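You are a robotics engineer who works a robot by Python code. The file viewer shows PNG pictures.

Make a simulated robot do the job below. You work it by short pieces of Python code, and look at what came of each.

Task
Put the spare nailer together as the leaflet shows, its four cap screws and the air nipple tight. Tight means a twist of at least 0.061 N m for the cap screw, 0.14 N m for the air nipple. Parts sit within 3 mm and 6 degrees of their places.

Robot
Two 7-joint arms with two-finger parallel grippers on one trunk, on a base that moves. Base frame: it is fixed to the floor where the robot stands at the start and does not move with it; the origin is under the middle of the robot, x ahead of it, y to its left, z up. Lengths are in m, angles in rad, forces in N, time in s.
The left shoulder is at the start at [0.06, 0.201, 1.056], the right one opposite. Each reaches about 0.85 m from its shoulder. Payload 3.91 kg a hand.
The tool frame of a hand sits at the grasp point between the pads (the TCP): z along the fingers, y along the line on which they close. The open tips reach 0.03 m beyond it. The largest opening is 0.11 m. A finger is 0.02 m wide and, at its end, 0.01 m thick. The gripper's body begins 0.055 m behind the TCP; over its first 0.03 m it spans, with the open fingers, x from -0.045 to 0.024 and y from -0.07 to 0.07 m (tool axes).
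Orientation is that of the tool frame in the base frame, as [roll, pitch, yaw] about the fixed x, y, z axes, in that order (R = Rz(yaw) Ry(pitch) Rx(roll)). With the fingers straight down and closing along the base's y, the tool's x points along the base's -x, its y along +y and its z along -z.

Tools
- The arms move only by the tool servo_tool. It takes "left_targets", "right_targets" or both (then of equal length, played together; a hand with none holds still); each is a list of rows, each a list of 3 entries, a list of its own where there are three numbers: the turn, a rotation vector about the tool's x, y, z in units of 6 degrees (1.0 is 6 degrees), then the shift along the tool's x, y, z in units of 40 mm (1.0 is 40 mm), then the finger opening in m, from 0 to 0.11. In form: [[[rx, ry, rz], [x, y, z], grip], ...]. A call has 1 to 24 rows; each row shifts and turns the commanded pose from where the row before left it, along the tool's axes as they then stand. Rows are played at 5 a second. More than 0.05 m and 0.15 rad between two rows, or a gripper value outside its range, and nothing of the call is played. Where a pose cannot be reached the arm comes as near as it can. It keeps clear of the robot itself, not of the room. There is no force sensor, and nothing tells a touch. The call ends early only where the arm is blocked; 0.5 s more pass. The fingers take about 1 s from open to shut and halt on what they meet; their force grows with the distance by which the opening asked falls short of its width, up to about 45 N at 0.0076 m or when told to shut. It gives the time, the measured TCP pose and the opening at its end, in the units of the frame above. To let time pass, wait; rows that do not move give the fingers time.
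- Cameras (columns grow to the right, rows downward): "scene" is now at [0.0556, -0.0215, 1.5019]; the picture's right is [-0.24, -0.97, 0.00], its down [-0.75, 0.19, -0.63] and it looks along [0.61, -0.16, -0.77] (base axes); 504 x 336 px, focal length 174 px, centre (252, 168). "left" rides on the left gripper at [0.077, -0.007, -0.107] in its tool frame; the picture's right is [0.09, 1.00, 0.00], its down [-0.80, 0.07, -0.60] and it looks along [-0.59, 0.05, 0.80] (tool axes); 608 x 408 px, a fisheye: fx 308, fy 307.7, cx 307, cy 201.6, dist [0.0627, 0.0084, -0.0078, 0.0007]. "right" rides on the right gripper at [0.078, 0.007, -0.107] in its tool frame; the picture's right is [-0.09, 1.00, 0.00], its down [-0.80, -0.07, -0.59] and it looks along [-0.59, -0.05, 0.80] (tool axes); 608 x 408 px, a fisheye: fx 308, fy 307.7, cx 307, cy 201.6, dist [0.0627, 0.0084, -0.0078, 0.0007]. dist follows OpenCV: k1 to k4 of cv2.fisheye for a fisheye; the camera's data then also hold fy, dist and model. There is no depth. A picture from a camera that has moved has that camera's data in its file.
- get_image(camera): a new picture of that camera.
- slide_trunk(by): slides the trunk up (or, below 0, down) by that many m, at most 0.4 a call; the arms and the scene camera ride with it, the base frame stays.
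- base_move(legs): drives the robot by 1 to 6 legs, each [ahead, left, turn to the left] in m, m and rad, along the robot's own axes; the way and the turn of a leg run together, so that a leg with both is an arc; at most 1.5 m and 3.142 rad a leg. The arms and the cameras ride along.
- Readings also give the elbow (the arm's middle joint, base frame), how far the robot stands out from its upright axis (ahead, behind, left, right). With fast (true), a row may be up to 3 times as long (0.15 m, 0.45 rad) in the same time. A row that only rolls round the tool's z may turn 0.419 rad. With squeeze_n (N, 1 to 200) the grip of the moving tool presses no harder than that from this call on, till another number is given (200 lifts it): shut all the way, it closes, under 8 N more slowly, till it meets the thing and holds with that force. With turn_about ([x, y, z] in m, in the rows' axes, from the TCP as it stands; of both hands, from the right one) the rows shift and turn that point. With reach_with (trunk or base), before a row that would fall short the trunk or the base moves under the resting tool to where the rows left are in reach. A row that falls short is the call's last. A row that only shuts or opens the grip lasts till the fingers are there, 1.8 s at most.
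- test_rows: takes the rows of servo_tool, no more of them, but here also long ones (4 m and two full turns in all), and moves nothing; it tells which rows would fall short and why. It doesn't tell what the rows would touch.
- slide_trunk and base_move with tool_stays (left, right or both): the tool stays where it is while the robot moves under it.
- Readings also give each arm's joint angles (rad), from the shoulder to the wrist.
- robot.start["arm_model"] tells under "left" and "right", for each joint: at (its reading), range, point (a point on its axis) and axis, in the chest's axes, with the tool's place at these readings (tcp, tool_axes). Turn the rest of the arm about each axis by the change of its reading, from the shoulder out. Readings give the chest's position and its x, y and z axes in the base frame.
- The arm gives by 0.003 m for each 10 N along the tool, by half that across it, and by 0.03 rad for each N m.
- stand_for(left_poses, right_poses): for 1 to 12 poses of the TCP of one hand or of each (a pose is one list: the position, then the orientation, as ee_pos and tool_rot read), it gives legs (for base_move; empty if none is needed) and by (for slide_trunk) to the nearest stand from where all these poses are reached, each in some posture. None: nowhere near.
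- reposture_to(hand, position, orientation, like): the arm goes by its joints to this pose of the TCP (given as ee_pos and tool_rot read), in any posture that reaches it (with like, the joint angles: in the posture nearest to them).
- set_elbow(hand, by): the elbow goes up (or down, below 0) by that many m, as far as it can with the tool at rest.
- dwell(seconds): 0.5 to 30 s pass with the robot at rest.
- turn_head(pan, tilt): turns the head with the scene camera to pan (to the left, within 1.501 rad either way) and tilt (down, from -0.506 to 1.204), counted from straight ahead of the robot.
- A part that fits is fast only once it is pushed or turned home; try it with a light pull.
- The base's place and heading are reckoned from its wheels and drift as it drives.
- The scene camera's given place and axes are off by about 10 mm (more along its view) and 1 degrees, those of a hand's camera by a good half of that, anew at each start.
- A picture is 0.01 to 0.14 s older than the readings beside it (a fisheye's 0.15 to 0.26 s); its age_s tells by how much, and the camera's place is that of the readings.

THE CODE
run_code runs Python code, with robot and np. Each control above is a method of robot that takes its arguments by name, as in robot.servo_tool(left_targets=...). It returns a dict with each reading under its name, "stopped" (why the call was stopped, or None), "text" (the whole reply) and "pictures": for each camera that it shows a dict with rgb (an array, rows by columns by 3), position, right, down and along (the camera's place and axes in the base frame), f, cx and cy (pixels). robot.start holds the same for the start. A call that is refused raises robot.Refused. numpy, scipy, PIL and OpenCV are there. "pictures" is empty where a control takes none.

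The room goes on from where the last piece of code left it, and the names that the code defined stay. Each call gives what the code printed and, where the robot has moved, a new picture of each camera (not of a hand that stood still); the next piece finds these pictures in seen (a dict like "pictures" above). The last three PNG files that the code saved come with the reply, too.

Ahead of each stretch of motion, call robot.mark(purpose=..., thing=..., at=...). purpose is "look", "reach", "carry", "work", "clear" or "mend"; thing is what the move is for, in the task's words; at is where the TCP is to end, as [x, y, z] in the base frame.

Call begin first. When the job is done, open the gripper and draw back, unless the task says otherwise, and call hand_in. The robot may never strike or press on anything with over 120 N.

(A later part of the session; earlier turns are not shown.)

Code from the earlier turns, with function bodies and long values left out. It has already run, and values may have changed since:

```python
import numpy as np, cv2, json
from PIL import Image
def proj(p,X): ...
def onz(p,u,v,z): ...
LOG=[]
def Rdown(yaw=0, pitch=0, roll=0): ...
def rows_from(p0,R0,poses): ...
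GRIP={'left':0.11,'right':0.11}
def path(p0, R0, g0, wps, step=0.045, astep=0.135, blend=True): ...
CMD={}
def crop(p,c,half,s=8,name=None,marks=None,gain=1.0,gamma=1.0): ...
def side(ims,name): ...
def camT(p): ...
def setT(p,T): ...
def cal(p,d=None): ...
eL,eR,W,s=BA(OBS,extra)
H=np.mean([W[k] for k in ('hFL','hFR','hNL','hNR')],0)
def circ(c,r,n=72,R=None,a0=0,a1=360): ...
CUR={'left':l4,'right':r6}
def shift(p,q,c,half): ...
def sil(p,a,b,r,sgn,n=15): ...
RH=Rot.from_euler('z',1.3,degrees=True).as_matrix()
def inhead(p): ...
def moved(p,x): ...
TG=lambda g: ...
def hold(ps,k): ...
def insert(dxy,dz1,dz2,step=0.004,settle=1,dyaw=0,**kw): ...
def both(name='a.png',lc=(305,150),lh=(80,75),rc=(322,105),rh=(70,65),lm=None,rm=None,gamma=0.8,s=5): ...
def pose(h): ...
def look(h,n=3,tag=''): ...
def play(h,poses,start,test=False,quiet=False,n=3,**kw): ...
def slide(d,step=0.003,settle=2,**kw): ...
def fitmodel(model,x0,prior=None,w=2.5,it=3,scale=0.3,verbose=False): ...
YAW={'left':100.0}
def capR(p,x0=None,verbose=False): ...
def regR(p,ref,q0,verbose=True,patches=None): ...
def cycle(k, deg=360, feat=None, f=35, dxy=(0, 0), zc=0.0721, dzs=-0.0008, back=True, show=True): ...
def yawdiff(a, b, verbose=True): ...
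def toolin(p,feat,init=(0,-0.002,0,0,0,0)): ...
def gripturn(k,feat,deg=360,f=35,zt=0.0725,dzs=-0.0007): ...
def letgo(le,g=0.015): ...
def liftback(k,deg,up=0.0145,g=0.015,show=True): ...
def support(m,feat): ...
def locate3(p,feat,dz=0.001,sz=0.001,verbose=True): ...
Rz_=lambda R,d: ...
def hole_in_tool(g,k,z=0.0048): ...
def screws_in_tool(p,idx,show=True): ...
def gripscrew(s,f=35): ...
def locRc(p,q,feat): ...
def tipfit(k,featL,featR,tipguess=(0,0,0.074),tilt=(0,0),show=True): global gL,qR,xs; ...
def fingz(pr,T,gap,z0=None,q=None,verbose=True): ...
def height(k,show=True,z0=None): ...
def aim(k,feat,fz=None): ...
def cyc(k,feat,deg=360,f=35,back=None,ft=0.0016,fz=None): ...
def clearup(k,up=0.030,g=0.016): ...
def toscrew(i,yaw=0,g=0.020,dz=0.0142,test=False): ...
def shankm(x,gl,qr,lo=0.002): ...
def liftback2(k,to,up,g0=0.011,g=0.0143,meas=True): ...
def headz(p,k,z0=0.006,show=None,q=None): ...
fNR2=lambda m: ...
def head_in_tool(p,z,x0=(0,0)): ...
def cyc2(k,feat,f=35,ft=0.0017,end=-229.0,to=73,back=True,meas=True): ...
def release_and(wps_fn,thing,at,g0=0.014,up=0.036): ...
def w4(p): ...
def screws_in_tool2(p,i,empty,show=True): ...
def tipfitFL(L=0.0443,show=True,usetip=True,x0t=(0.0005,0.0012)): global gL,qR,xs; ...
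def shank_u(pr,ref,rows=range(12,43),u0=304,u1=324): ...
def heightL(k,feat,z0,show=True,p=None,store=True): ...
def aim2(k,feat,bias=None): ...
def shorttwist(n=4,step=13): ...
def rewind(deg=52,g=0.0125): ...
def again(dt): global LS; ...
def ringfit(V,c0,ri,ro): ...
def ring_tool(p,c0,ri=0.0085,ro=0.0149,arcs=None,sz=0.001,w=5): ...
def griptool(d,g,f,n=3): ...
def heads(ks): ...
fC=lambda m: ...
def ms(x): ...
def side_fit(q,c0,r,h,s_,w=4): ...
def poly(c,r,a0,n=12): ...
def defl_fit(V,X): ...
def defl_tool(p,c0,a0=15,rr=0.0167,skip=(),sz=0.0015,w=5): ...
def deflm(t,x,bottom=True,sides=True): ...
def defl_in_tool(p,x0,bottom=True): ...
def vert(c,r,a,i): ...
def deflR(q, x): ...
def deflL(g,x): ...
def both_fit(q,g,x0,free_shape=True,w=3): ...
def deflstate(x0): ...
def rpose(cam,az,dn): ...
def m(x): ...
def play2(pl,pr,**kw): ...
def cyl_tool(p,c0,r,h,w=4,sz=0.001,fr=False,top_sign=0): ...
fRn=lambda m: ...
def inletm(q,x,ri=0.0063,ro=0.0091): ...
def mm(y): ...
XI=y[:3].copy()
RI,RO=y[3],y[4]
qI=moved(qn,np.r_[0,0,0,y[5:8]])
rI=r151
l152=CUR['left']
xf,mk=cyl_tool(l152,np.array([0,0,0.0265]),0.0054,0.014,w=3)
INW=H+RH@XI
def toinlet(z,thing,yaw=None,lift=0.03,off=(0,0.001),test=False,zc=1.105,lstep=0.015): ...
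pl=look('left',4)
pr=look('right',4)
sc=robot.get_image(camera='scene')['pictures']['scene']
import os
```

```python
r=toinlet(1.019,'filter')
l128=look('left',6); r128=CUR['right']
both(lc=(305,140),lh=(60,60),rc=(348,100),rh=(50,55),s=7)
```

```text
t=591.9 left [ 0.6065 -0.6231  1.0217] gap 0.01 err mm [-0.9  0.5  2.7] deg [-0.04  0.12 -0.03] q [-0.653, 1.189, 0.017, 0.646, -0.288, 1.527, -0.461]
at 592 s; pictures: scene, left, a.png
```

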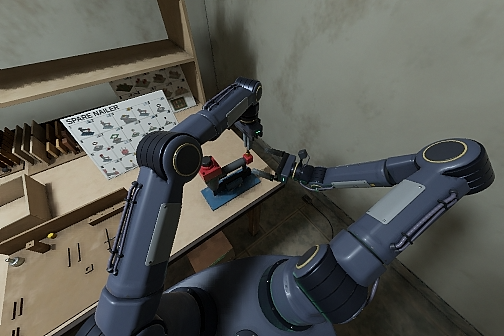

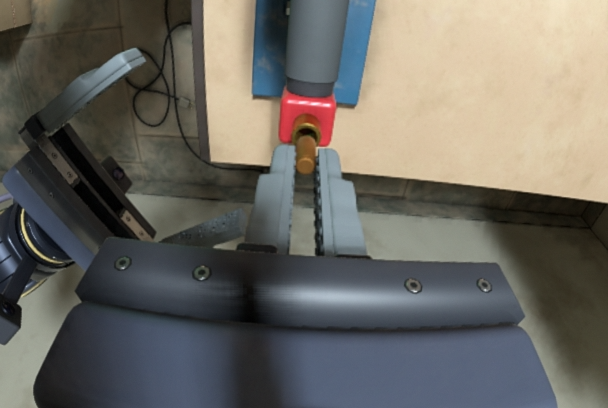

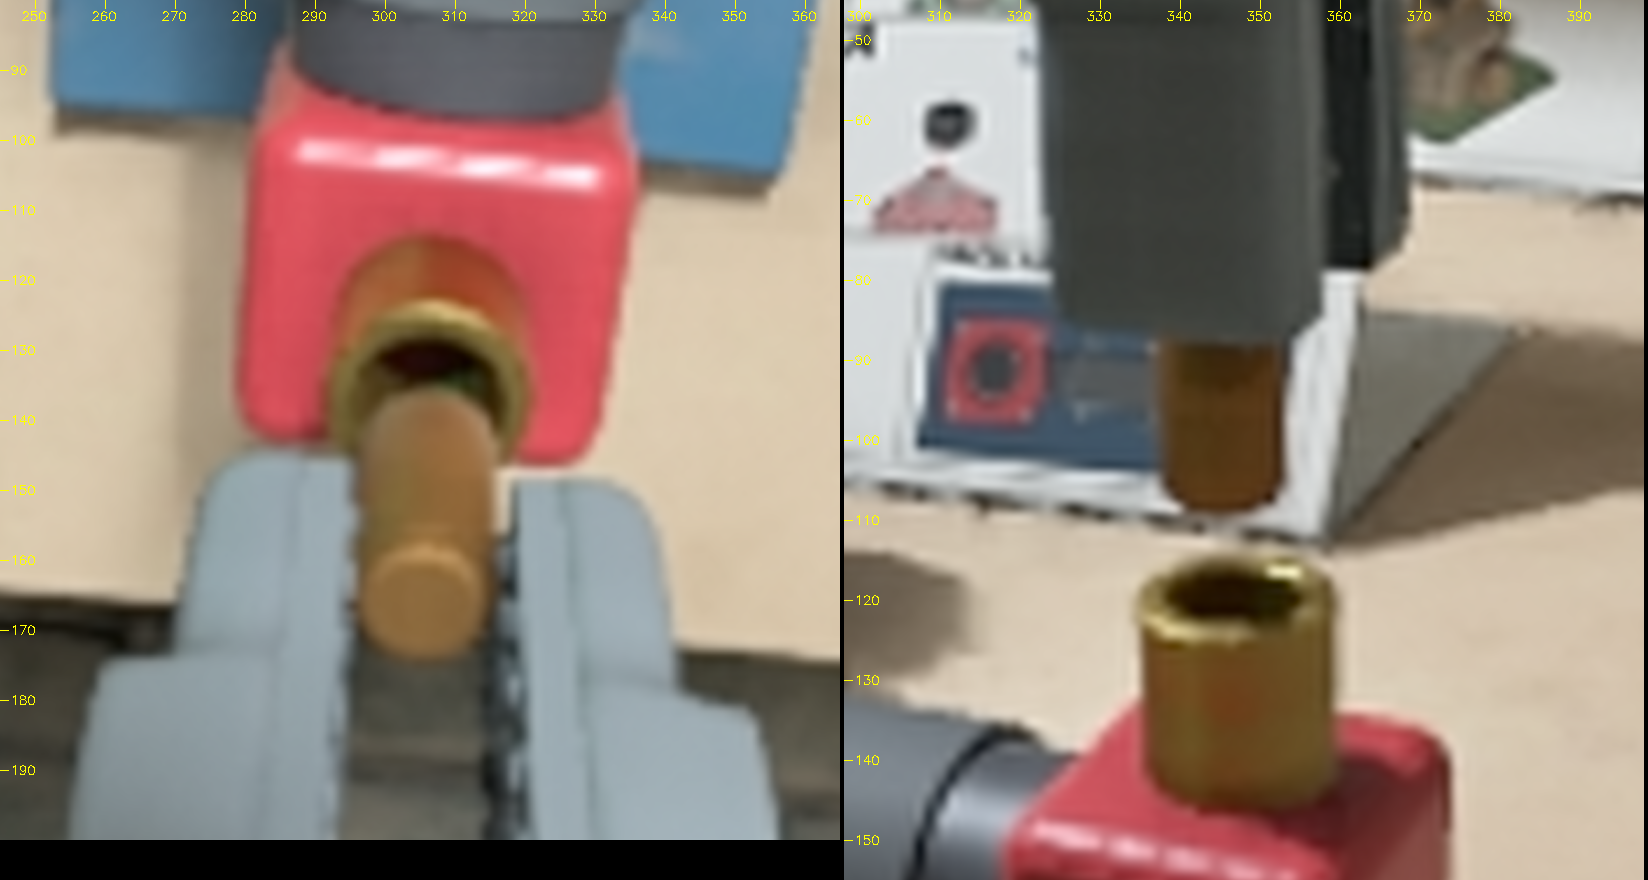

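```python
def rcam(p,verbose=True):
    q=setT(p,camT(qI))
    x=fitmodel(lambda x:[(m,X,o) for m in [moved(q,np.r_[x,0,0,0])] for X,o in inletm(m,XI,RI,RO)],np.zeros(3),lambda x:x/0.0007,w=2.5,it=3,verbose=verbose)
    if verbose: print('right cam shift',np.round(x*1e3,2))
    return moved(q,np.r_[x,0,0,0])
qR=rcam(r128); print('shift px',shift(rI,r128,(348,135),14))
qL=inhead(l128); TT=TG(qL)
xf,mk=cyl_tool(l128,np.array([0.0003,0.0003,0.0271]),0.0055,0.020,fr=True)
def fmodel(x,qL,qR,ft,hz=0.025):
    # x: left cam shift(3), filter bottom in tool xy (2), length, radius
    m=moved(qL,np.r_[x[:3],0,0,0]); T=TG(m); f=lambda v:(T@np.r_[v,1])[:3]
    top=f(ft); bot=f([x[3],x[4],ft[2]+x[5]]); r=x[6]; ax=(top-bot)/np.linalg.norm(top-bot); out=[]
    aL=np.degrees(np.arctan2(*(m['position']-XI)[1::-1])); aR=np.degrees(np.arctan2(*(qR['position']-XI)[1::-1]))
    out+=[(m,circ(XI,RI,16,a0=aL-70,a1=aL+70),dict(ctr=XI,sign=1))]+[(m,sil(m,XI-[0,0,0.001],XI-[0,0,0.010],RO,s_,8),dict(ctr=XI-[0,0,0.005])) for s_ in (1,-1)]
    out+=[(m,sil(m,bot+ax*0.001,bot+ax*0.018,r,s_,10),dict(ctr=bot+ax*0.01)) for s_ in (1,-1)]
    out+=[(m,circ(bot+ax*0.0004,r*0.97,10,a0=aL-55,a1=aL+55),dict(ctr=bot+ax*0.002))]
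    out+=[(qR,sil(qR,bot+ax*0.002,bot+ax*0.014,r,s_,10),dict(ctr=bot+ax*0.008)) for s_ in (1,-1)]
    out+=[(qR,circ(bot+ax*0.0003,r*0.95,10,a0=aR-55,a1=aR+55),dict(ctr=bot+ax*0.002))]
    return out,top,bot,T
x=fitmodel(lambda x:fmodel(x,qL,qR,xf[:3])[0],np.r_[0,0,0,xf[0],xf[1],0.025,0.0055],lambda x:np.r_[x[:3]/0.004,(x[3:5]-xf[:2])/0.001,(x[5]-0.025)/0.004],w=4,it=5,verbose=True)
M,top,bot,T=fmodel(x,qL,qR,xf[:3]); print(np.round(x*1e3,2),'top-XI',np.round((top-XI)*1e3,2),'bot-XI',np.round((bot-XI)*1e3,2),'tool',np.round((T[:3,3]-XI)*1e3,2))
both(lc=(305,140),lh=(50,50),rc=(348,110),rh=(40,45),s=8,lm=[(proj(m,X),(0,255,0)) for m,X,o in M if m['cam']=='left'],rm=[(proj(m,X),(0,255,0)) for m,X,o in M if m['cam']=='right']+[(proj(qR,X),(0,255,255)) for X,o in inletm(qR,XI,RI,RO)])
```

```text
curves (n, mean px): [(29, -0.14), (14, -0.11), (8, 0.4), (8, 0.22)]
right cam shift [-0.54 -0.91 -0.11]
shift px [-0.889  -0.4253]
  curves (n, mean px): [(14, 0.13), (7, 0.11), (4, -0.13), (10, -0.57)]
top in tool [ 0.49  0.24 27.09  5.28] expected [ 0.3  0.3 27.1]
  curves (n, mean px): [(12, -0.3), (8, 0.57), (8, 0.35), (9, -0.42), (8, -0.85), (10, 0.09), (10, 0.35), (10, 0.02), (10, -0.04)]
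[ 0.42 -1.56  0.67  0.87  0.36 24.28  5.43] top-XI [ 0.12  0.25 33.9 ] bot-XI [0.22 0.61 9.61] tool [-0.08 -0.24 60.99]
at 592 s; pictures: a.png
```

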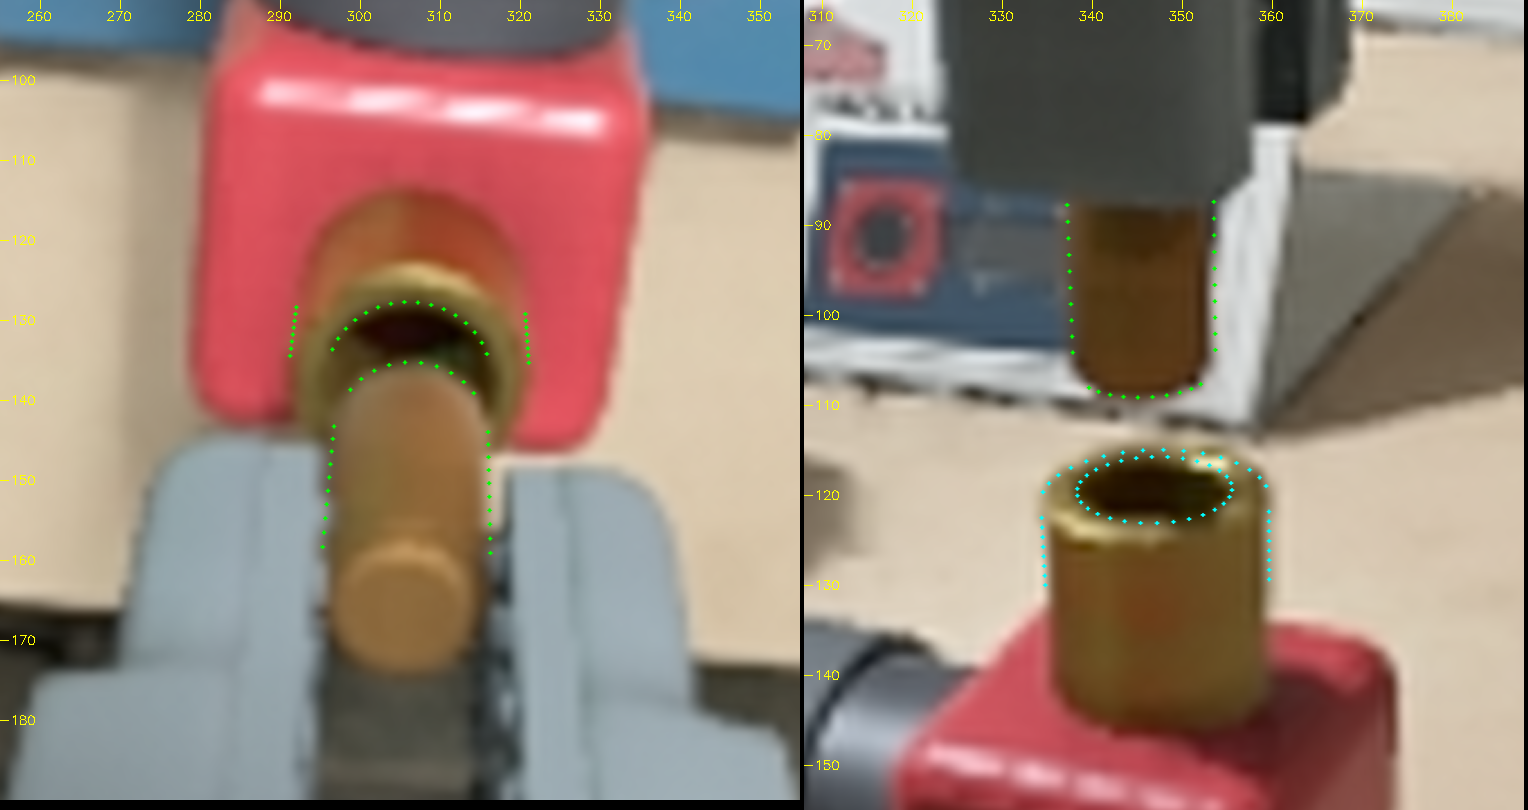

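```python
robot.mark(purpose='carry',thing='filter',at=[0.6072,-0.6242,0.993])
r=insert((-0.0002,-0.0005),-0.004,-0.012,step=0.004,settle=1)
l129=look('left',6); r129=look('right',6)
both(lc=(305,150),lh=(50,50),rc=(348,110),rh=(40,45),s=8)
```

```text
t=593.4 left [ 0.6068 -0.6229  1.0059] gap 0.01 err mm [-0.4  1.3  2.9] deg [-0.13  0.11 -0.14] q [-0.646, 1.19, 0.017, 0.691, -0.29, 1.478, -0.454]
at 593 s; pictures: scene, left, a.png
```

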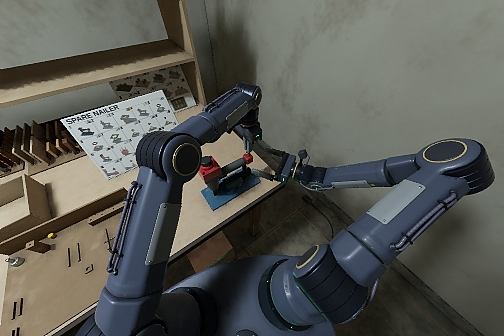

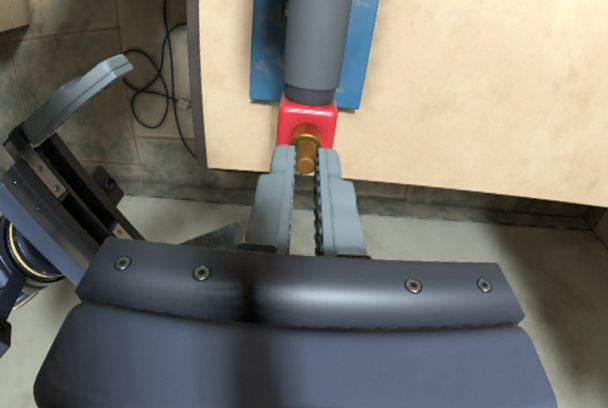

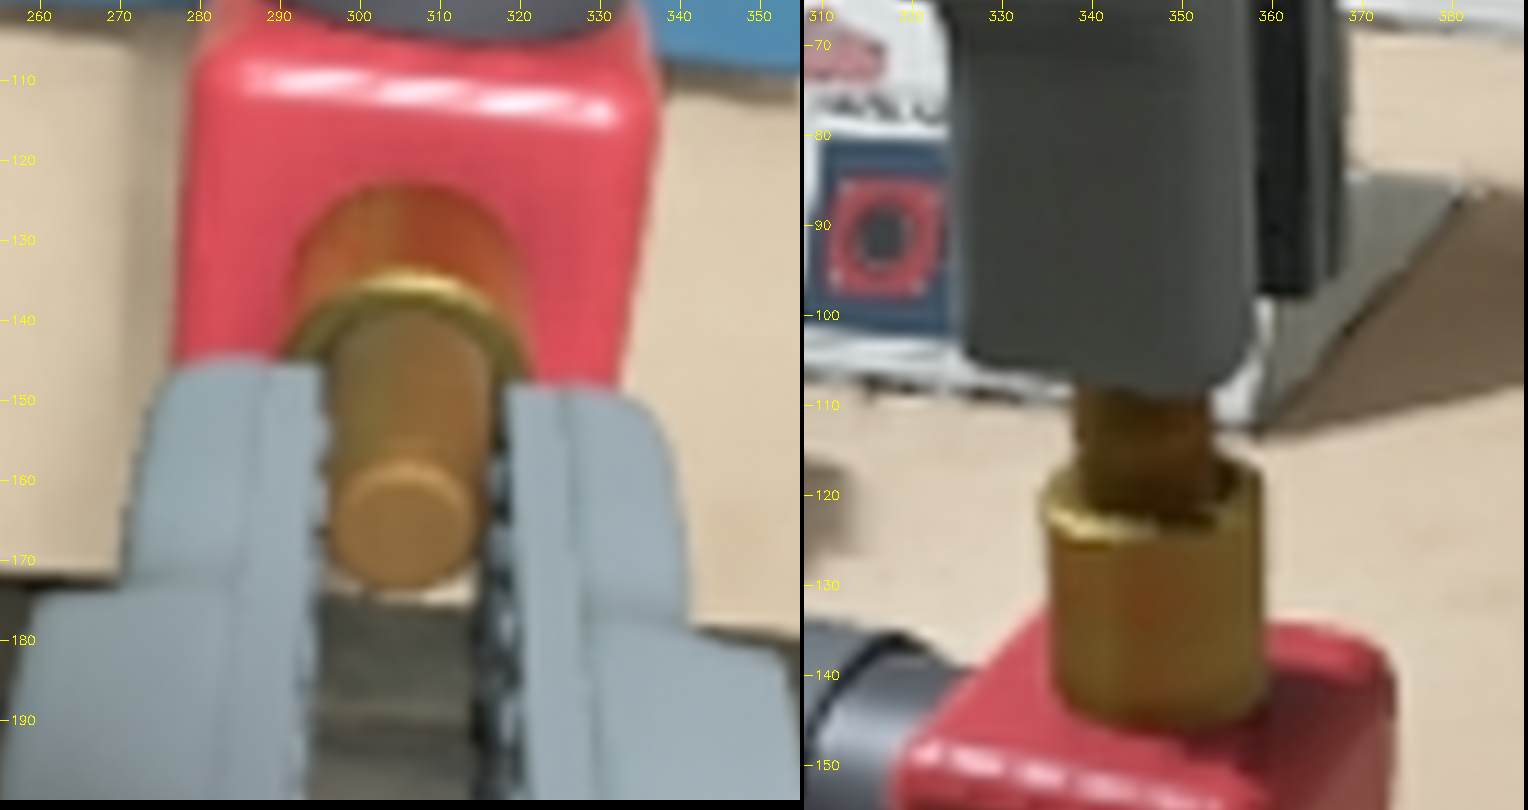

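```python
r=slide((0,-0.0003,-0.011),step=0.004,settle=1)
l130=look('left',6); r130=look('right',6)
xf2,mk=cyl_tool(l130,xf[:3],0.0053,0.006)
both(lc=(305,150),lh=(50,50),rc=(348,115),rh=(40,45),s=8)
```

```text
t=594.7 left [ 0.6071 -0.6229  0.9935] gap 0.01 err mm [-0.1  1.6  1.5] deg [ 0.01  0.13 -0.12] q [-0.642, 1.201, 0.016, 0.707, -0.291, 1.456, -0.452] 
  curves (n, mean px): [(12, 0.34), (9, 0.48), (10, -0.35), (10, -0.15)]
top in tool [ 1.5   1.04 25.11  5.75] expected [ 0.5  0.2 27.1]
at 595 s; pictures: scene, left, a.png
```

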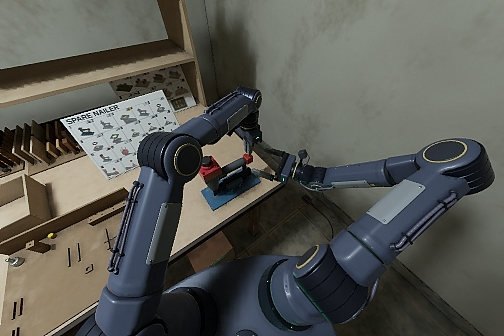

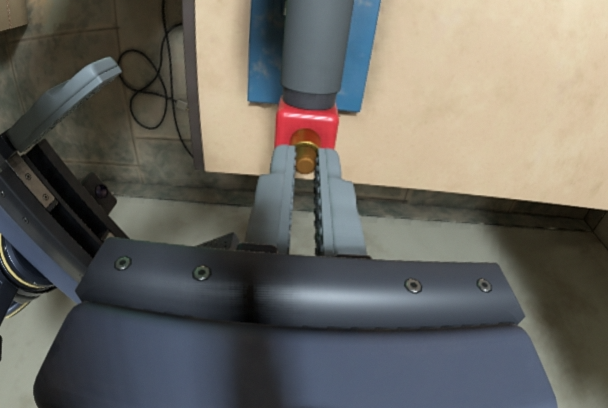

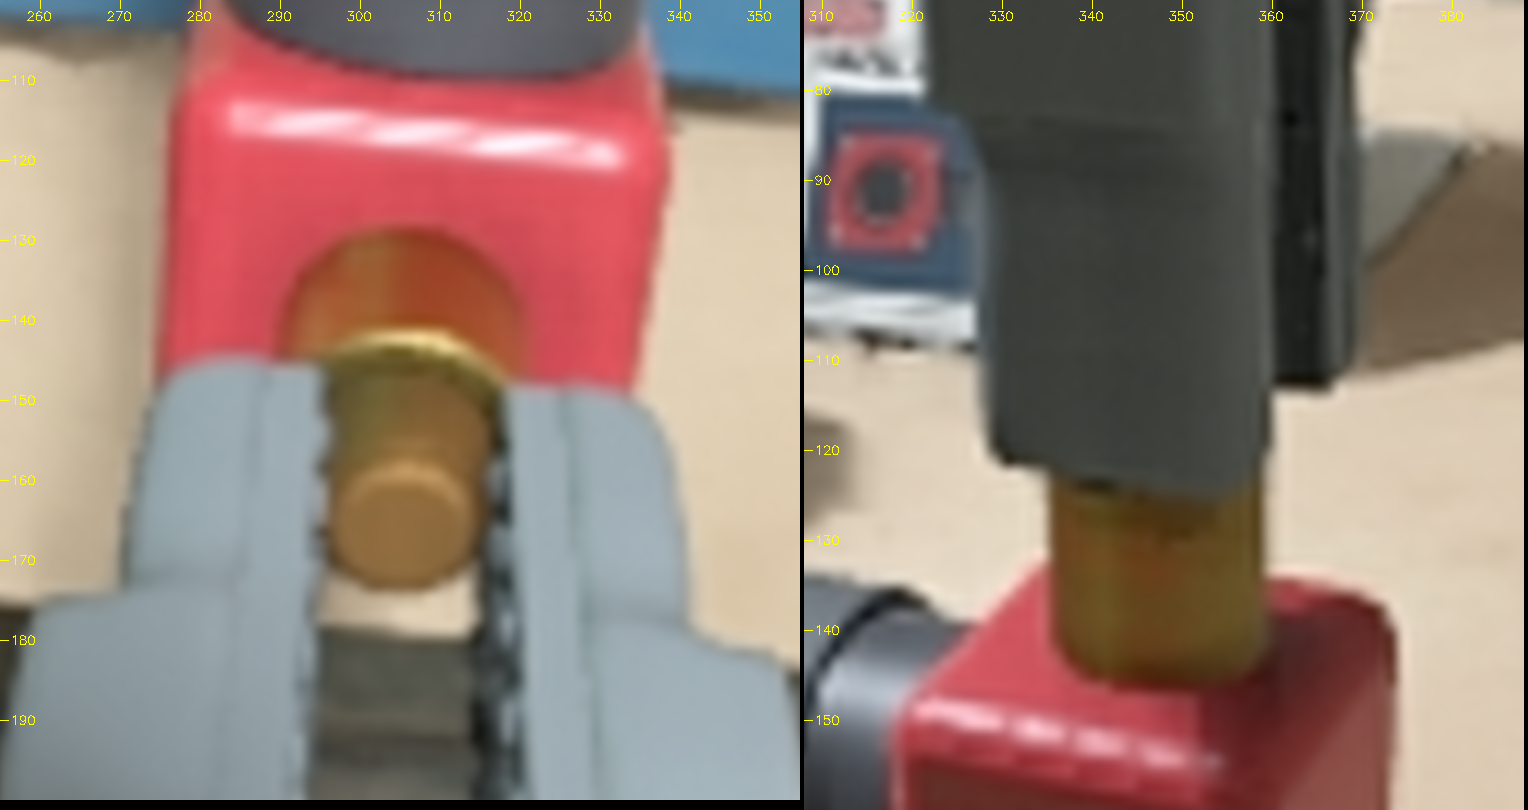

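```python
robot.mark(purpose='clear',thing='filter',at=[0.6072,-0.6245,1.007])
p,R=pose('left'); g=0.018
r=play('left',[(p,R,g),(p,R,g),(p+[0,0,0.004],R,g),(p+[0,0,0.011],R,g),(p+[0,0,0.015],R,g),(p+[0,0,0.015],R,g)],(p,R))
l131=look('left',6); r131=look('right',6)
both(lc=(305,145),lh=(50,50),rc=(348,115),rh=(40,45),s=8)
```

```text
t=596.6 left [ 0.6065 -0.6233  1.0097] gap 0.0178 err mm [-0.7  1.2  2.7] deg [-0.    0.12 -0.04] q [-0.649, 1.197, 0.017, 0.667, -0.29, 1.499, -0.456]
at 597 s; pictures: scene, left, a.png
```

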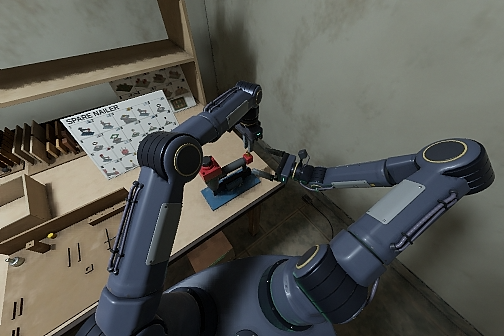

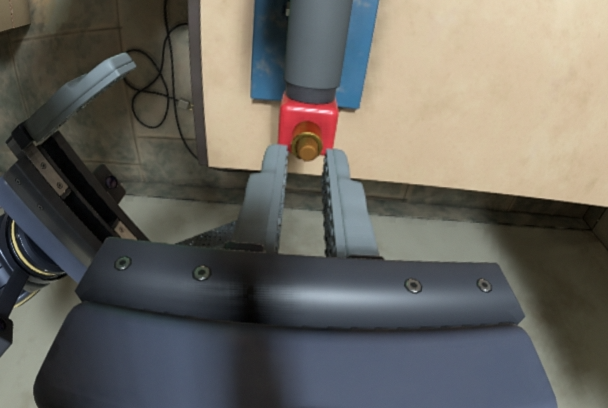

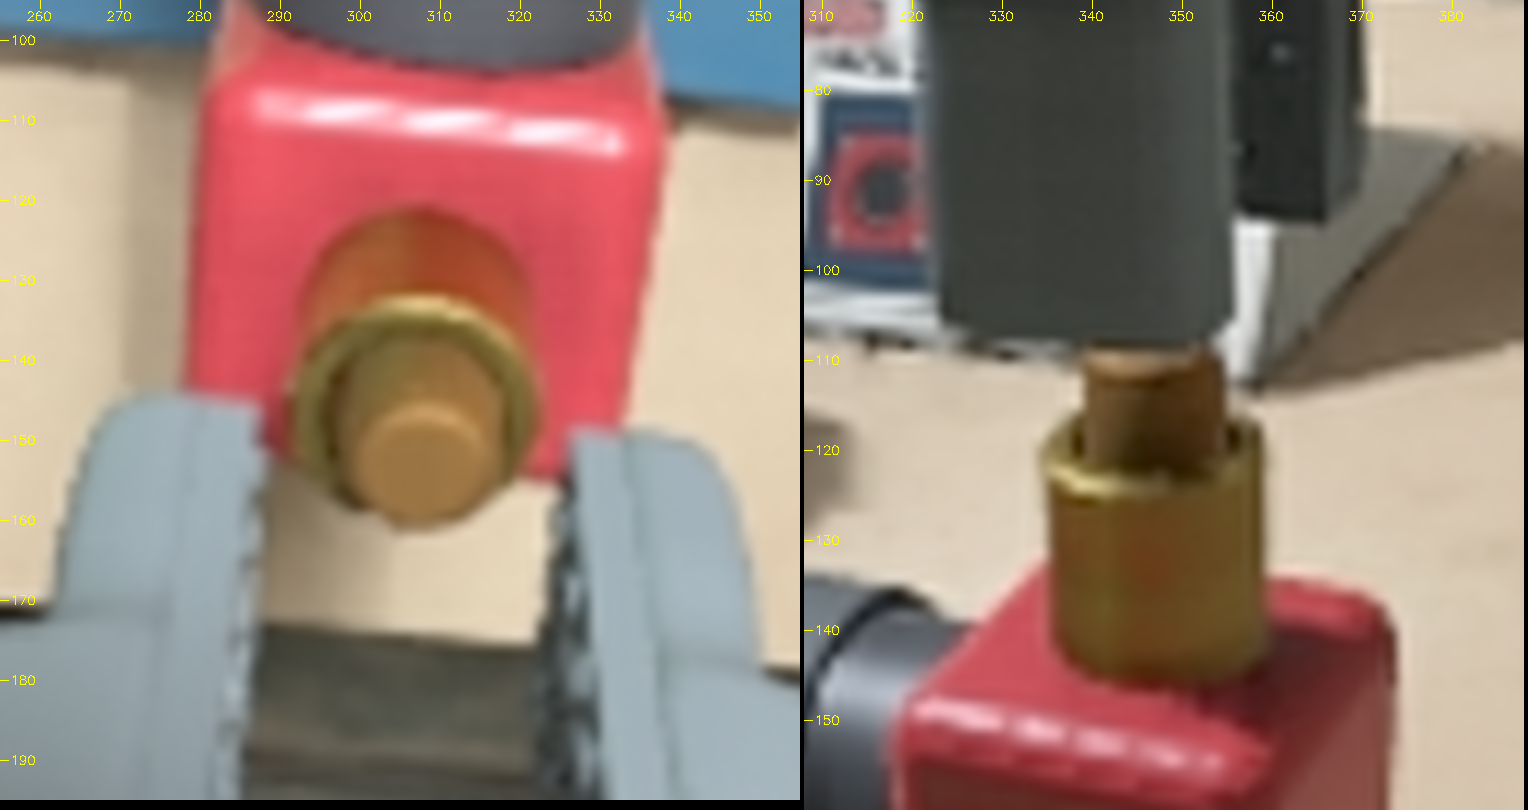

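```python
print(len(LOG), type(LOG), list(LOG[0].keys()) if isinstance(LOG,list) else list(LOG)[:10])
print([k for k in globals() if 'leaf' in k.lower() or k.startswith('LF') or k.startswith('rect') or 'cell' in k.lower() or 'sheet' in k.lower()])
print(len(os.listdir('pics')))
```

```text
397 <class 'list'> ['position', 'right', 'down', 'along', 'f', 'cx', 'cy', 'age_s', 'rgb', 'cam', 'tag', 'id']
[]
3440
at 597 s; pictures: none, as the robot has not moved
```

```python
sc=robot.get_image(camera='scene')['pictures']['scene']
# leaflet lower-left corner and lower-right from the earlier scene view
A=onz(sc,272/2.5,447/2.5,0.785); B=onz(sc,471/2.5,360/2.5,0.785); print(A,B)
X16=A+(B-A)*0.12+np.array([0.01,0,0.03]); X15=A+(B-A)*0.9+np.array([0.03,0,0.085])
for nm,X in (('16',X16),('15',X15)):
    c=[]
    for i,p in enumerate(LOG):
        d=X-np.array(p['position']); 
        if d@np.array(p['along'])<0.05: continue
        u,v=proj(p,X); h,w=p['rgb'].shape[:2]
        if 10<u<w-10 and 5<v<(250 if p['cam']!='scene' else h): c.append((round(p['f']/np.linalg.norm(d)),i,p['cam'],int(u),int(v)))
    print(nm,sorted(c,reverse=True)[:25])
```

```text
[ 1.04   -0.0483  0.785 ] [ 1.0445 -0.4788  0.785 ]
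16 [(1013, 6, 'right', 431, 83), (452, 151, 'left', 10, 207), (441, 149, 'left', 21, 198), (438, 147, 'left', 23, 195), (435, 145, 'left', 25, 194), (422, 9, 'left', 484, 247), (418, 8, 'right', 486, 149), (383, 113, 'right', 355, 87), (383, 111, 'right', 355, 87), (383, 109, 'right', 355, 87), (383, 107, 'right', 355, 87), (382, 378, 'right', 355, 88), (382, 375, 'right', 355, 88), (382, 373, 'right', 355, 88), (382, 371, 'right', 355, 88), (382, 369, 'right', 355, 88), (382, 367, 'right', 355, 88), (382, 364, 'right', 355, 87), (382, 362, 'right', 355, 87), (382, 360, 'right', 355, 87), (382, 358, 'right', 355, 87), (382, 356, 'right', 355, 87), (382, 353, 'right', 355, 87), (382, 339, 'right', 355, 87), (382, 337, 'right', 355, 87)]
15 [(861, 6, 'right', 101, 174), (818, 5, 'right', 144, 66), (818, 3, 'right', 144, 66), (564, 347, 'left', 34, 222), (563, 341, 'left', 33, 221), (469, 378, 'right', 493, 99), (469, 375, 'right', 493, 98), (469, 373, 'right', 494, 99), (469, 371, 'right', 493, 99), (469, 369, 'right', 493, 99), (469, 367, 'right', 493, 99), (469, 364, 'right', 493, 98), (469, 362, 'right', 493, 98), (469, 358, 'right', 493, 98), (469, 356, 'right', 493, 98), (469, 175, 'right', 494, 98), (469, 130, 'right', 493, 98), (469, 127, 'right', 493, 98), (469, 113, 'right', 494, 98), (469, 111, 'right', 494, 98), (469, 109, 'right', 494, 98), (469, 107, 'right', 494, 98), (469, 103, 'right', 493, 98), (469, 75, 'right', 493, 98), (469, 13, 'right', 494, 99)]
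at 597 s; pictures: none, as the robot has not moved
```

```python
p=LOG[6]; Image.fromarray(cv2.resize(p['rgb'],None,fx=3,fy=3,interpolation=cv2.INTER_LANCZOS4)).save('a.png')
```

```text
at 597 s; pictures: a.png
```

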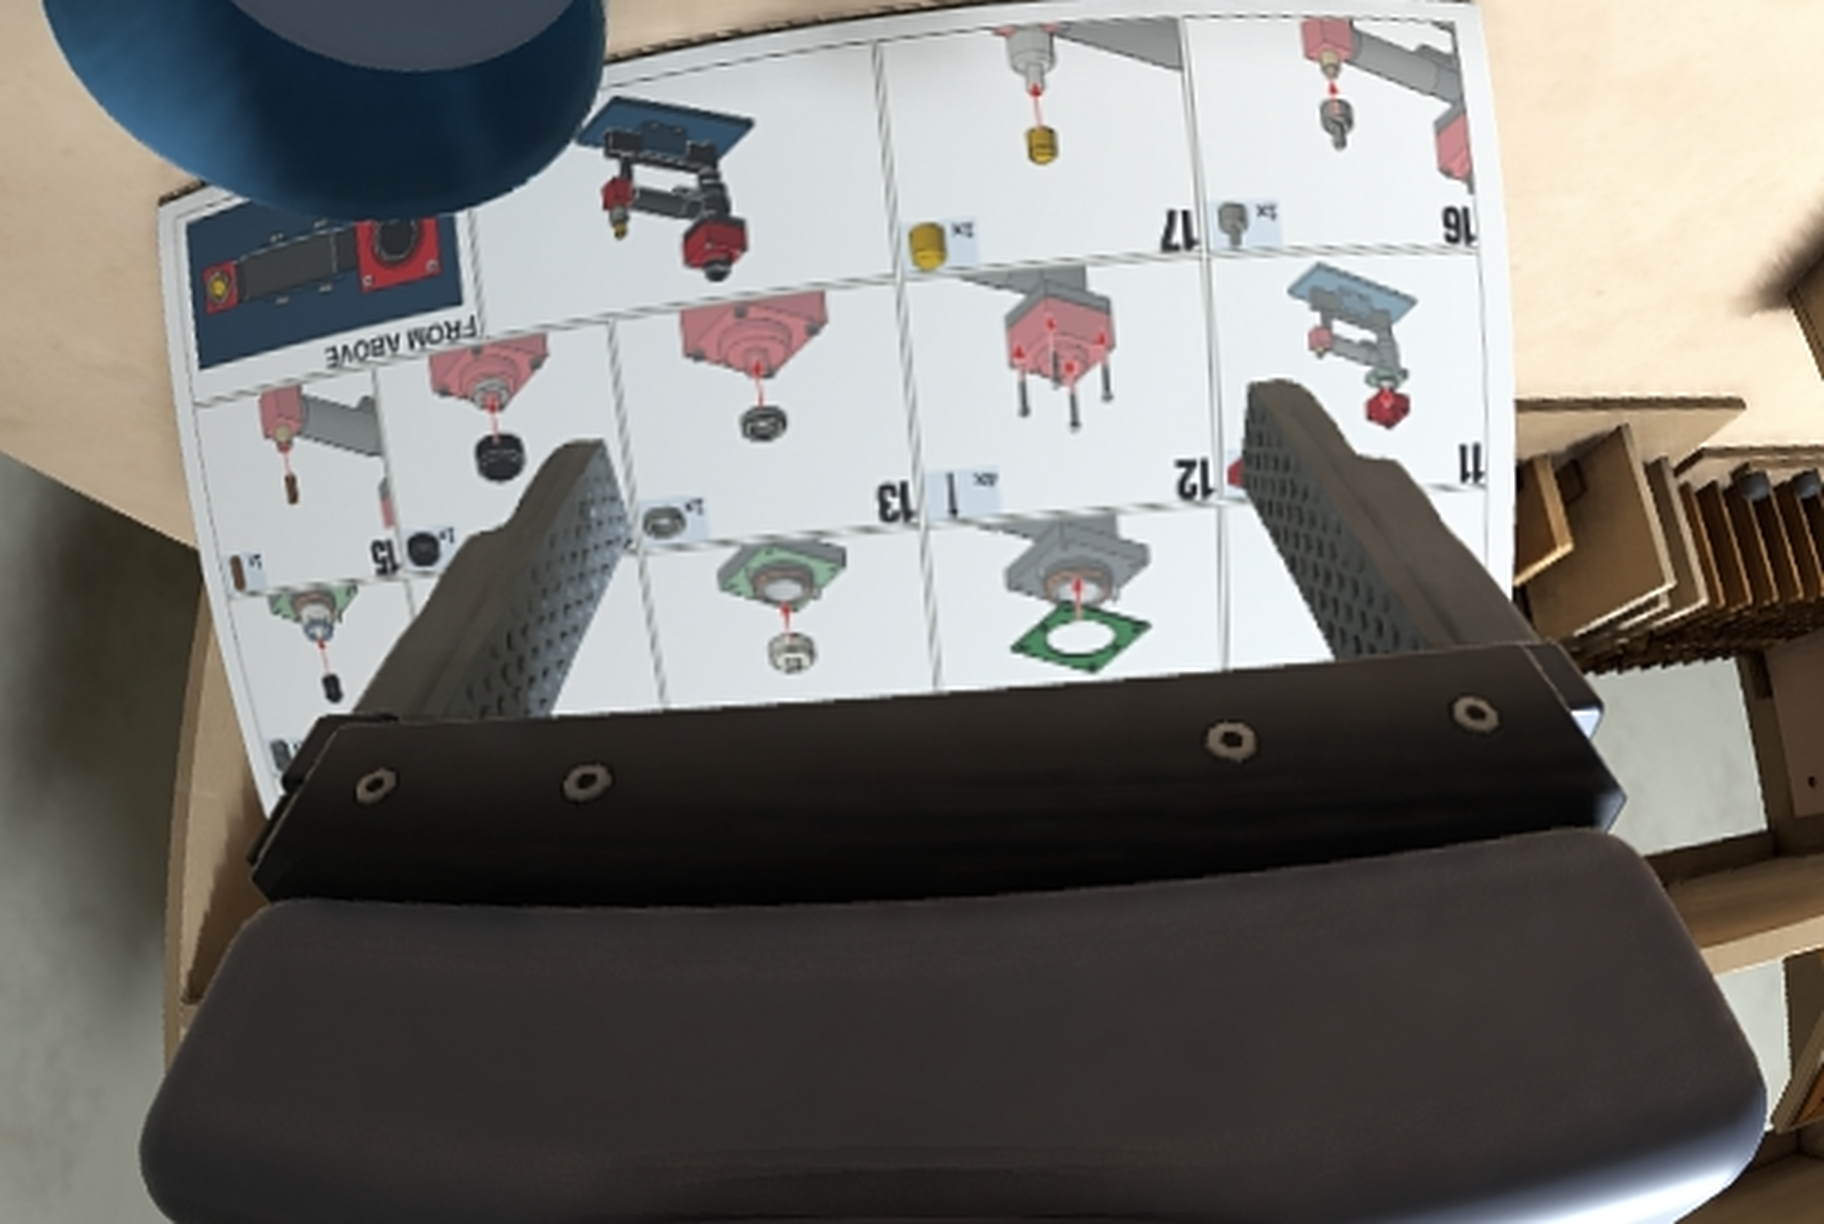

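```python
p=LOG[6]
ims=[np.rot90(crop(p,c,h,s),2) for c,h,s in (((95,150),(20,25),14),((444,28),(20,25),14),((345,30),(20,27),13),((206,66),(14,18),14))]
side(ims,'a.png')
```

```text
at 597 s; pictures: none, as the robot has not moved
```

View /workdir/runs/start0/a.png

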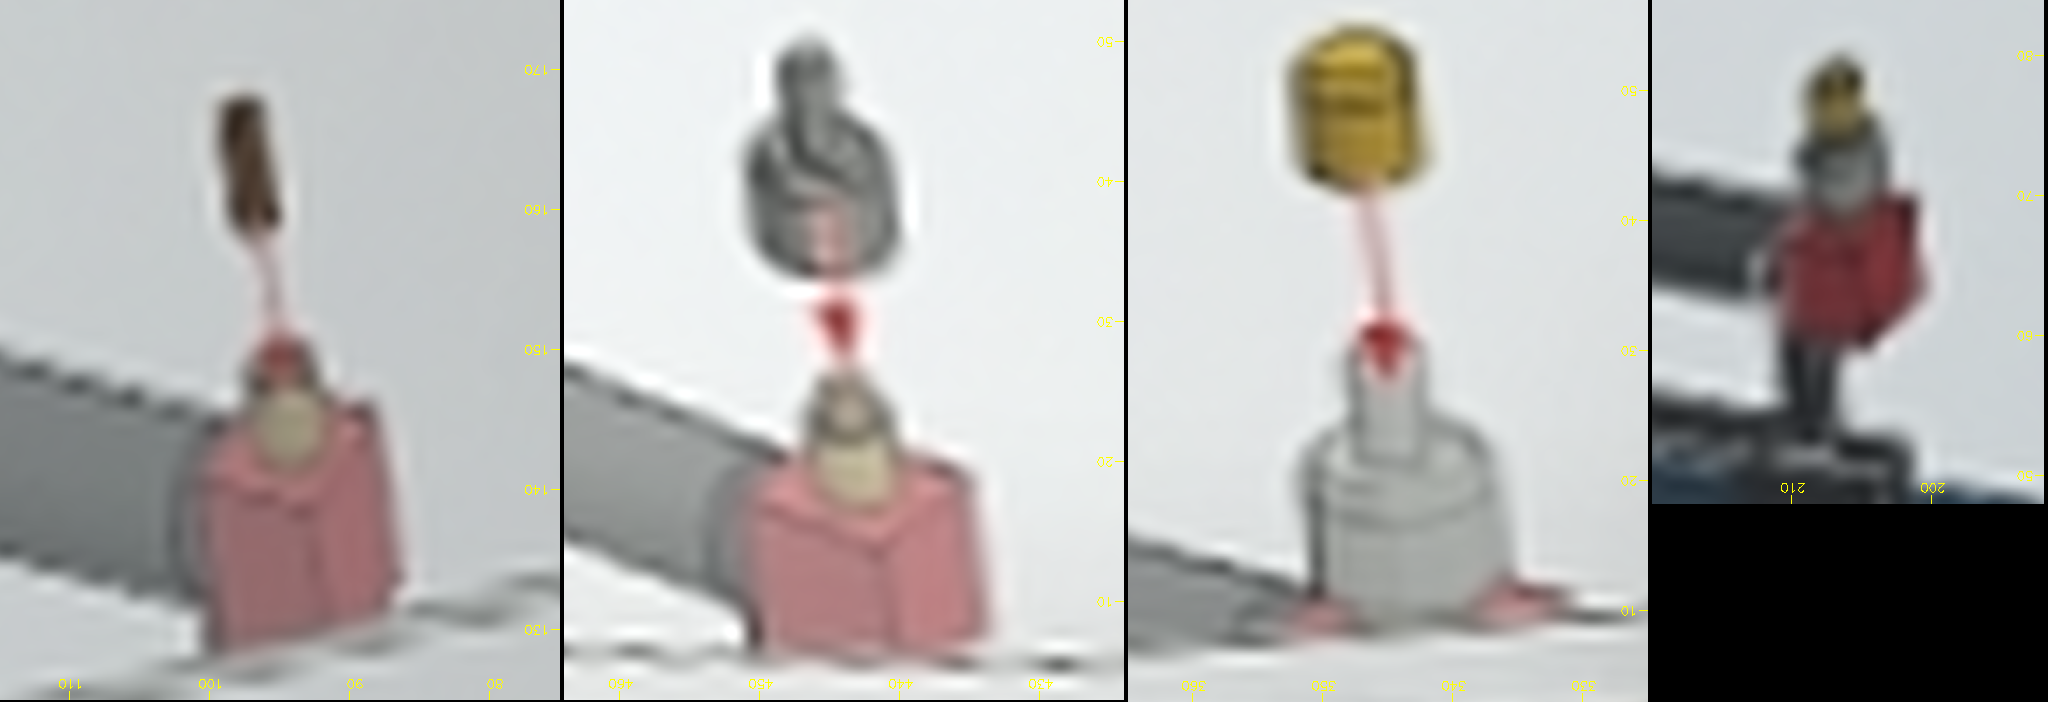

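```python
qR=moved(setT(r131,camT(qI)),np.r_[-0.00054,-0.00091,-0.00011,0,0,0]); print(shift(r128,r131,(348,140),12))
qL=inhead(l131)
def m2(x):
    m=moved(qL,np.r_[x[:3],0,0,0]); top=XI+x[3:6]; base=XI-[0,0,x[6]]
    aL=np.degrees(np.arctan2(*(m['position']-XI)[1::-1])); aR=np.degrees(np.arctan2(*(qR['position']-XI)[1::-1]))
    out=[(m,circ(base,RO*0.97,14,a0=aL-65,a1=aL+65),dict(ctr=base)),(qR,circ(base,RO*0.97,14,a0=aR-70,a1=aR+70),dict(ctr=base))]
    out+=[(m,sil(m,XI-[0,0,0.001],XI-[0,0,0.010],RO*0.98,s_,8),dict(ctr=XI-[0,0,0.005])) for s_ in (1,-1)]
    out+=[(m,circ(XI-[0,0,0.0007],RO*0.98,10,a0=aL-55,a1=aL+55),dict(ctr=XI,sign=-1))]
    out+=[(m,circ(top-[0,0,0.0005],0.0053,12,a0=aL+120,a1=aL+240),dict(ctr=top,sign=1))]
    out+=[(qR,circ(top-[0,0,0.0009],0.0053,12,a0=aR-50,a1=aR+50),dict(ctr=top,sign=-1))]
    out+=[(qR,sil(qR,top-[0,0,0.001],top-[0,0,0.004],0.0054,s_,6),dict(ctr=top-[0,0,0.003])) for s_ in (1,-1)]
    return out
x=fitmodel(m2,np.r_[0.0004,-0.0015,0.0007,0,0,0.0075,0.017],lambda x:np.r_[x[:3]/0.004,x[3:5]/0.0005],w=3,it=5,verbose=True); print(np.round(x*1e3,2)); M=m2(x)
print('tool',np.round((TG(M[0][0])[:3,3]-XI)*1e3,2))
both(lc=(305,145),lh=(40,40),rc=(348,125),rh=(35,35),s=10,lm=[(proj(m,X),(0,255,0)) for m,X,o in M if m['cam']=='left'],rm=[(proj(m,X),(0,255,0)) for m,X,o in M if m['cam']=='right'])
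```

```text
[-0.1015 -0.2158]
  curves (n, mean px): [(14, -0.06), (12, 0.05), (7, 0.18), (8, 0.22), (9, 0.03), (12, -0.07), (12, -0.0), (4, -0.12), (6, -0.22)]
[-0.18  0.87  4.85  0.35  0.01  9.16 17.46]
tool [-0.76  1.79 53.17]
at 597 s; pictures: a.png
```

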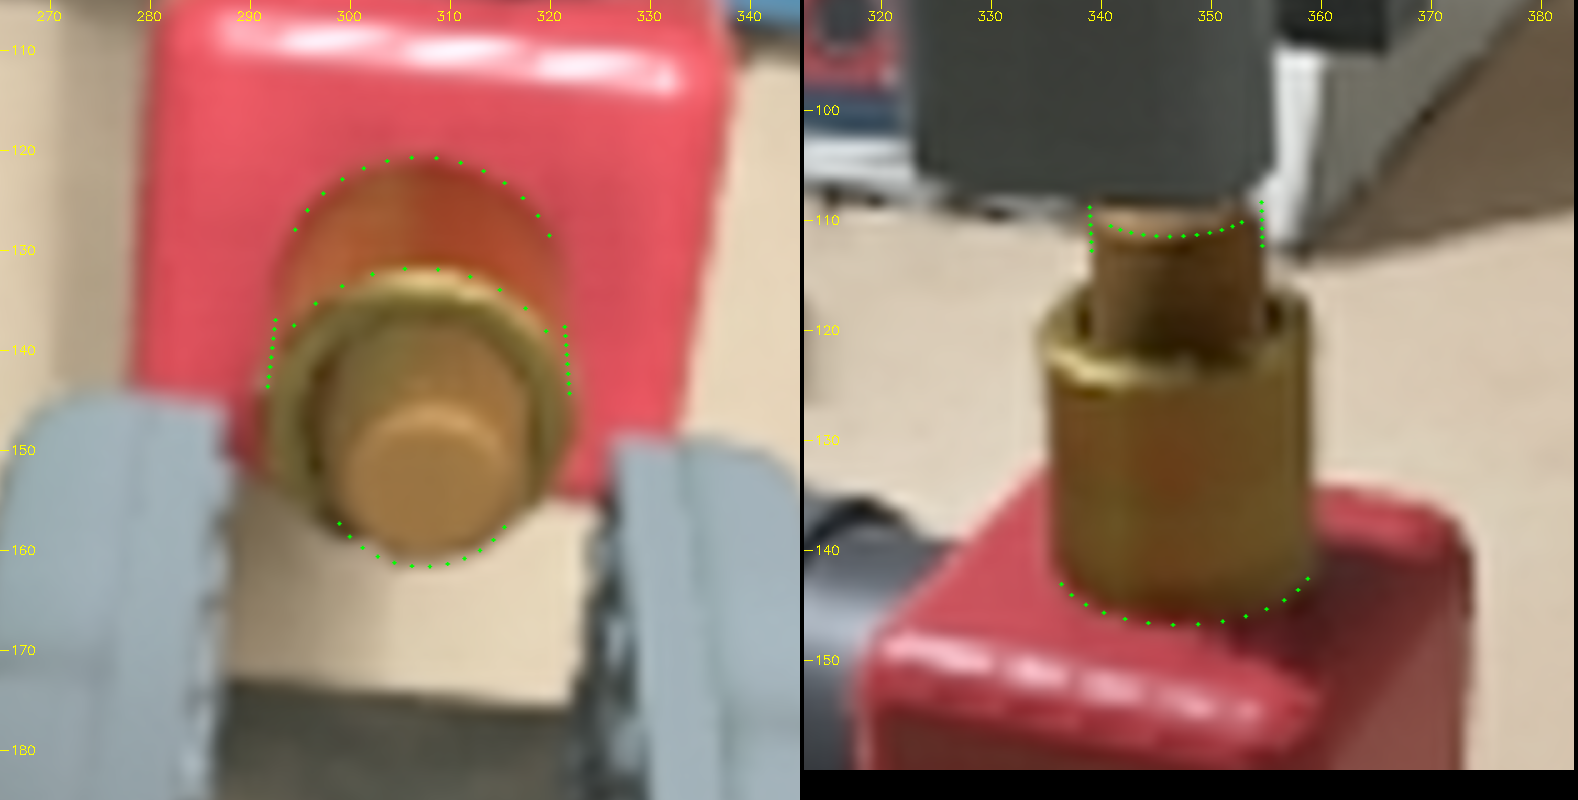

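```python
robot.mark(purpose='work',thing='filter',at=[0.6072,-0.6245,0.996])
p,R=pose('left'); g=0.002
ps=[(p,R,g),(p-[0,0,0.002],R,g),(p-[0,0,0.005],R,g),(p-[0,0,0.008],R,g),(p-[0,0,0.010],R,g),(p-[0,0,0.0115],R,g),(p-[0,0,0.0115],R,g)]
r=play('left',ps,(p,R))
l132=look('left',6); r132=look('right',6)
side([crop(r131,(348,120),(35,35),10,gamma=0.7),crop(r132,(348,120),(35,35),10,gamma=0.7),crop(l132,(305,145),(35,35),10)],'a.png')
```

```text
t=598.8 left [ 0.6059 -0.6241  1.0008] gap 0.0 err mm [-1.3  0.4  5.3] deg [ 0.07 -0.12 -0.12] q [-0.648, 1.199, 0.014, 0.693, -0.291, 1.471, -0.452]
at 599 s; pictures: scene, left
```

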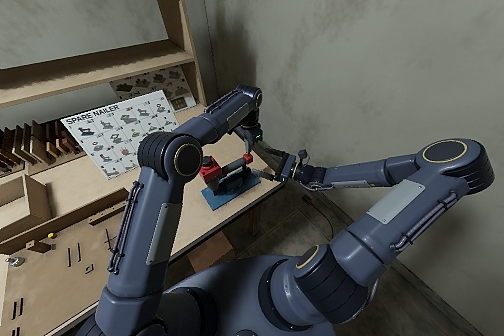

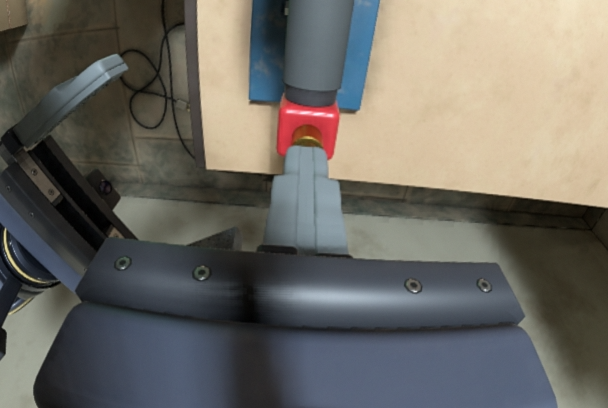

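View /workdir/runs/start0/a.png

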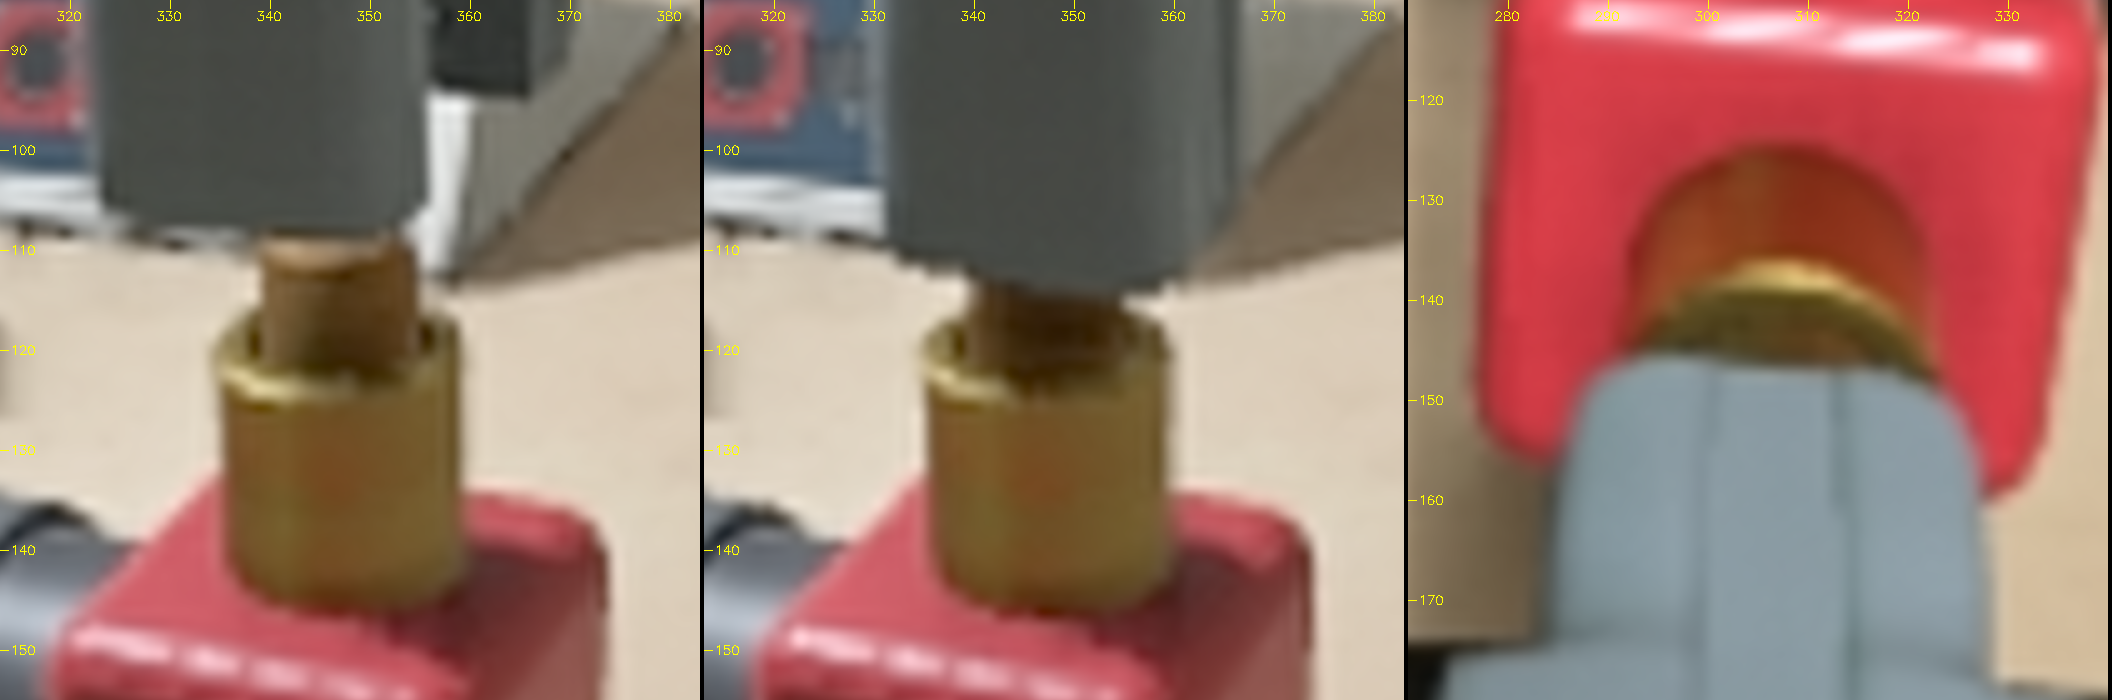

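```python
NP=W['nipple']
def cands(X,cam='left',n=8,vmax=235):
    c=[]
    for i,p in enumerate(LOG):
        if p['cam']!=cam or 'tp' not in p: continue
        q=cal(p); d=X-np.array(q['position'])
        if d@np.array(q['along'])<0.02: continue
        u,v=proj(q,X)
        if 15<u<593 and 10<v<vmax: c.append((round(float(np.linalg.norm(d)),3),i,int(u),int(v)))
    return sorted(c)
cn=cands(NP); cd=cands(np.array([0.79,0.15,0.80])); print(cn[:30]); print(cd[:40])
```

```text
[(0.194, 41, 428, 105), (0.194, 42, 428, 105), (0.194, 43, 428, 105), (0.223, 14, 575, 92), (0.223, 15, 574, 95), (0.23, 40, 416, 89), (0.256, 12, 527, 69), (0.573, 1, 470, 184), (0.573, 7, 470, 183)]
[(0.179, 354, 485, 181), (0.194, 352, 471, 164), (0.212, 14, 413, 141), (0.213, 15, 413, 143), (0.23, 41, 282, 159), (0.23, 42, 282, 159), (0.23, 43, 282, 158), (0.237, 302, 490, 178), (0.238, 90, 581, 49), (0.247, 300, 481, 168), (0.254, 12, 391, 114), (0.263, 248, 532, 183), (0.264, 40, 291, 138), (0.272, 247, 523, 172), (0.291, 201, 565, 188), (0.299, 200, 559, 179), (0.332, 141, 583, 187), (0.561, 1, 408, 181), (0.561, 7, 408, 181), (0.711, 309, 28, 218), (0.711, 316, 29, 222), (0.712, 321, 29, 223), (0.712, 326, 27, 224), (0.712, 331, 27, 224), (0.713, 336, 29, 224), (0.725, 190, 21, 218), (0.726, 191, 21, 217), (0.726, 307, 37, 209), (0.729, 305, 39, 206), (0.733, 303, 41, 205), (0.737, 198, 17, 193), (0.76, 212, 22, 232), (0.76, 228, 24, 232), (0.76, 229, 24, 233), (0.76, 234, 23, 232), (0.761, 206, 25, 232), (0.761, 208, 23, 232), (0.761, 217, 23, 232), (0.761, 222, 24, 232), (0.761, 223, 24, 234)]
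at 599 s; pictures: none, as the robot has not moved
```

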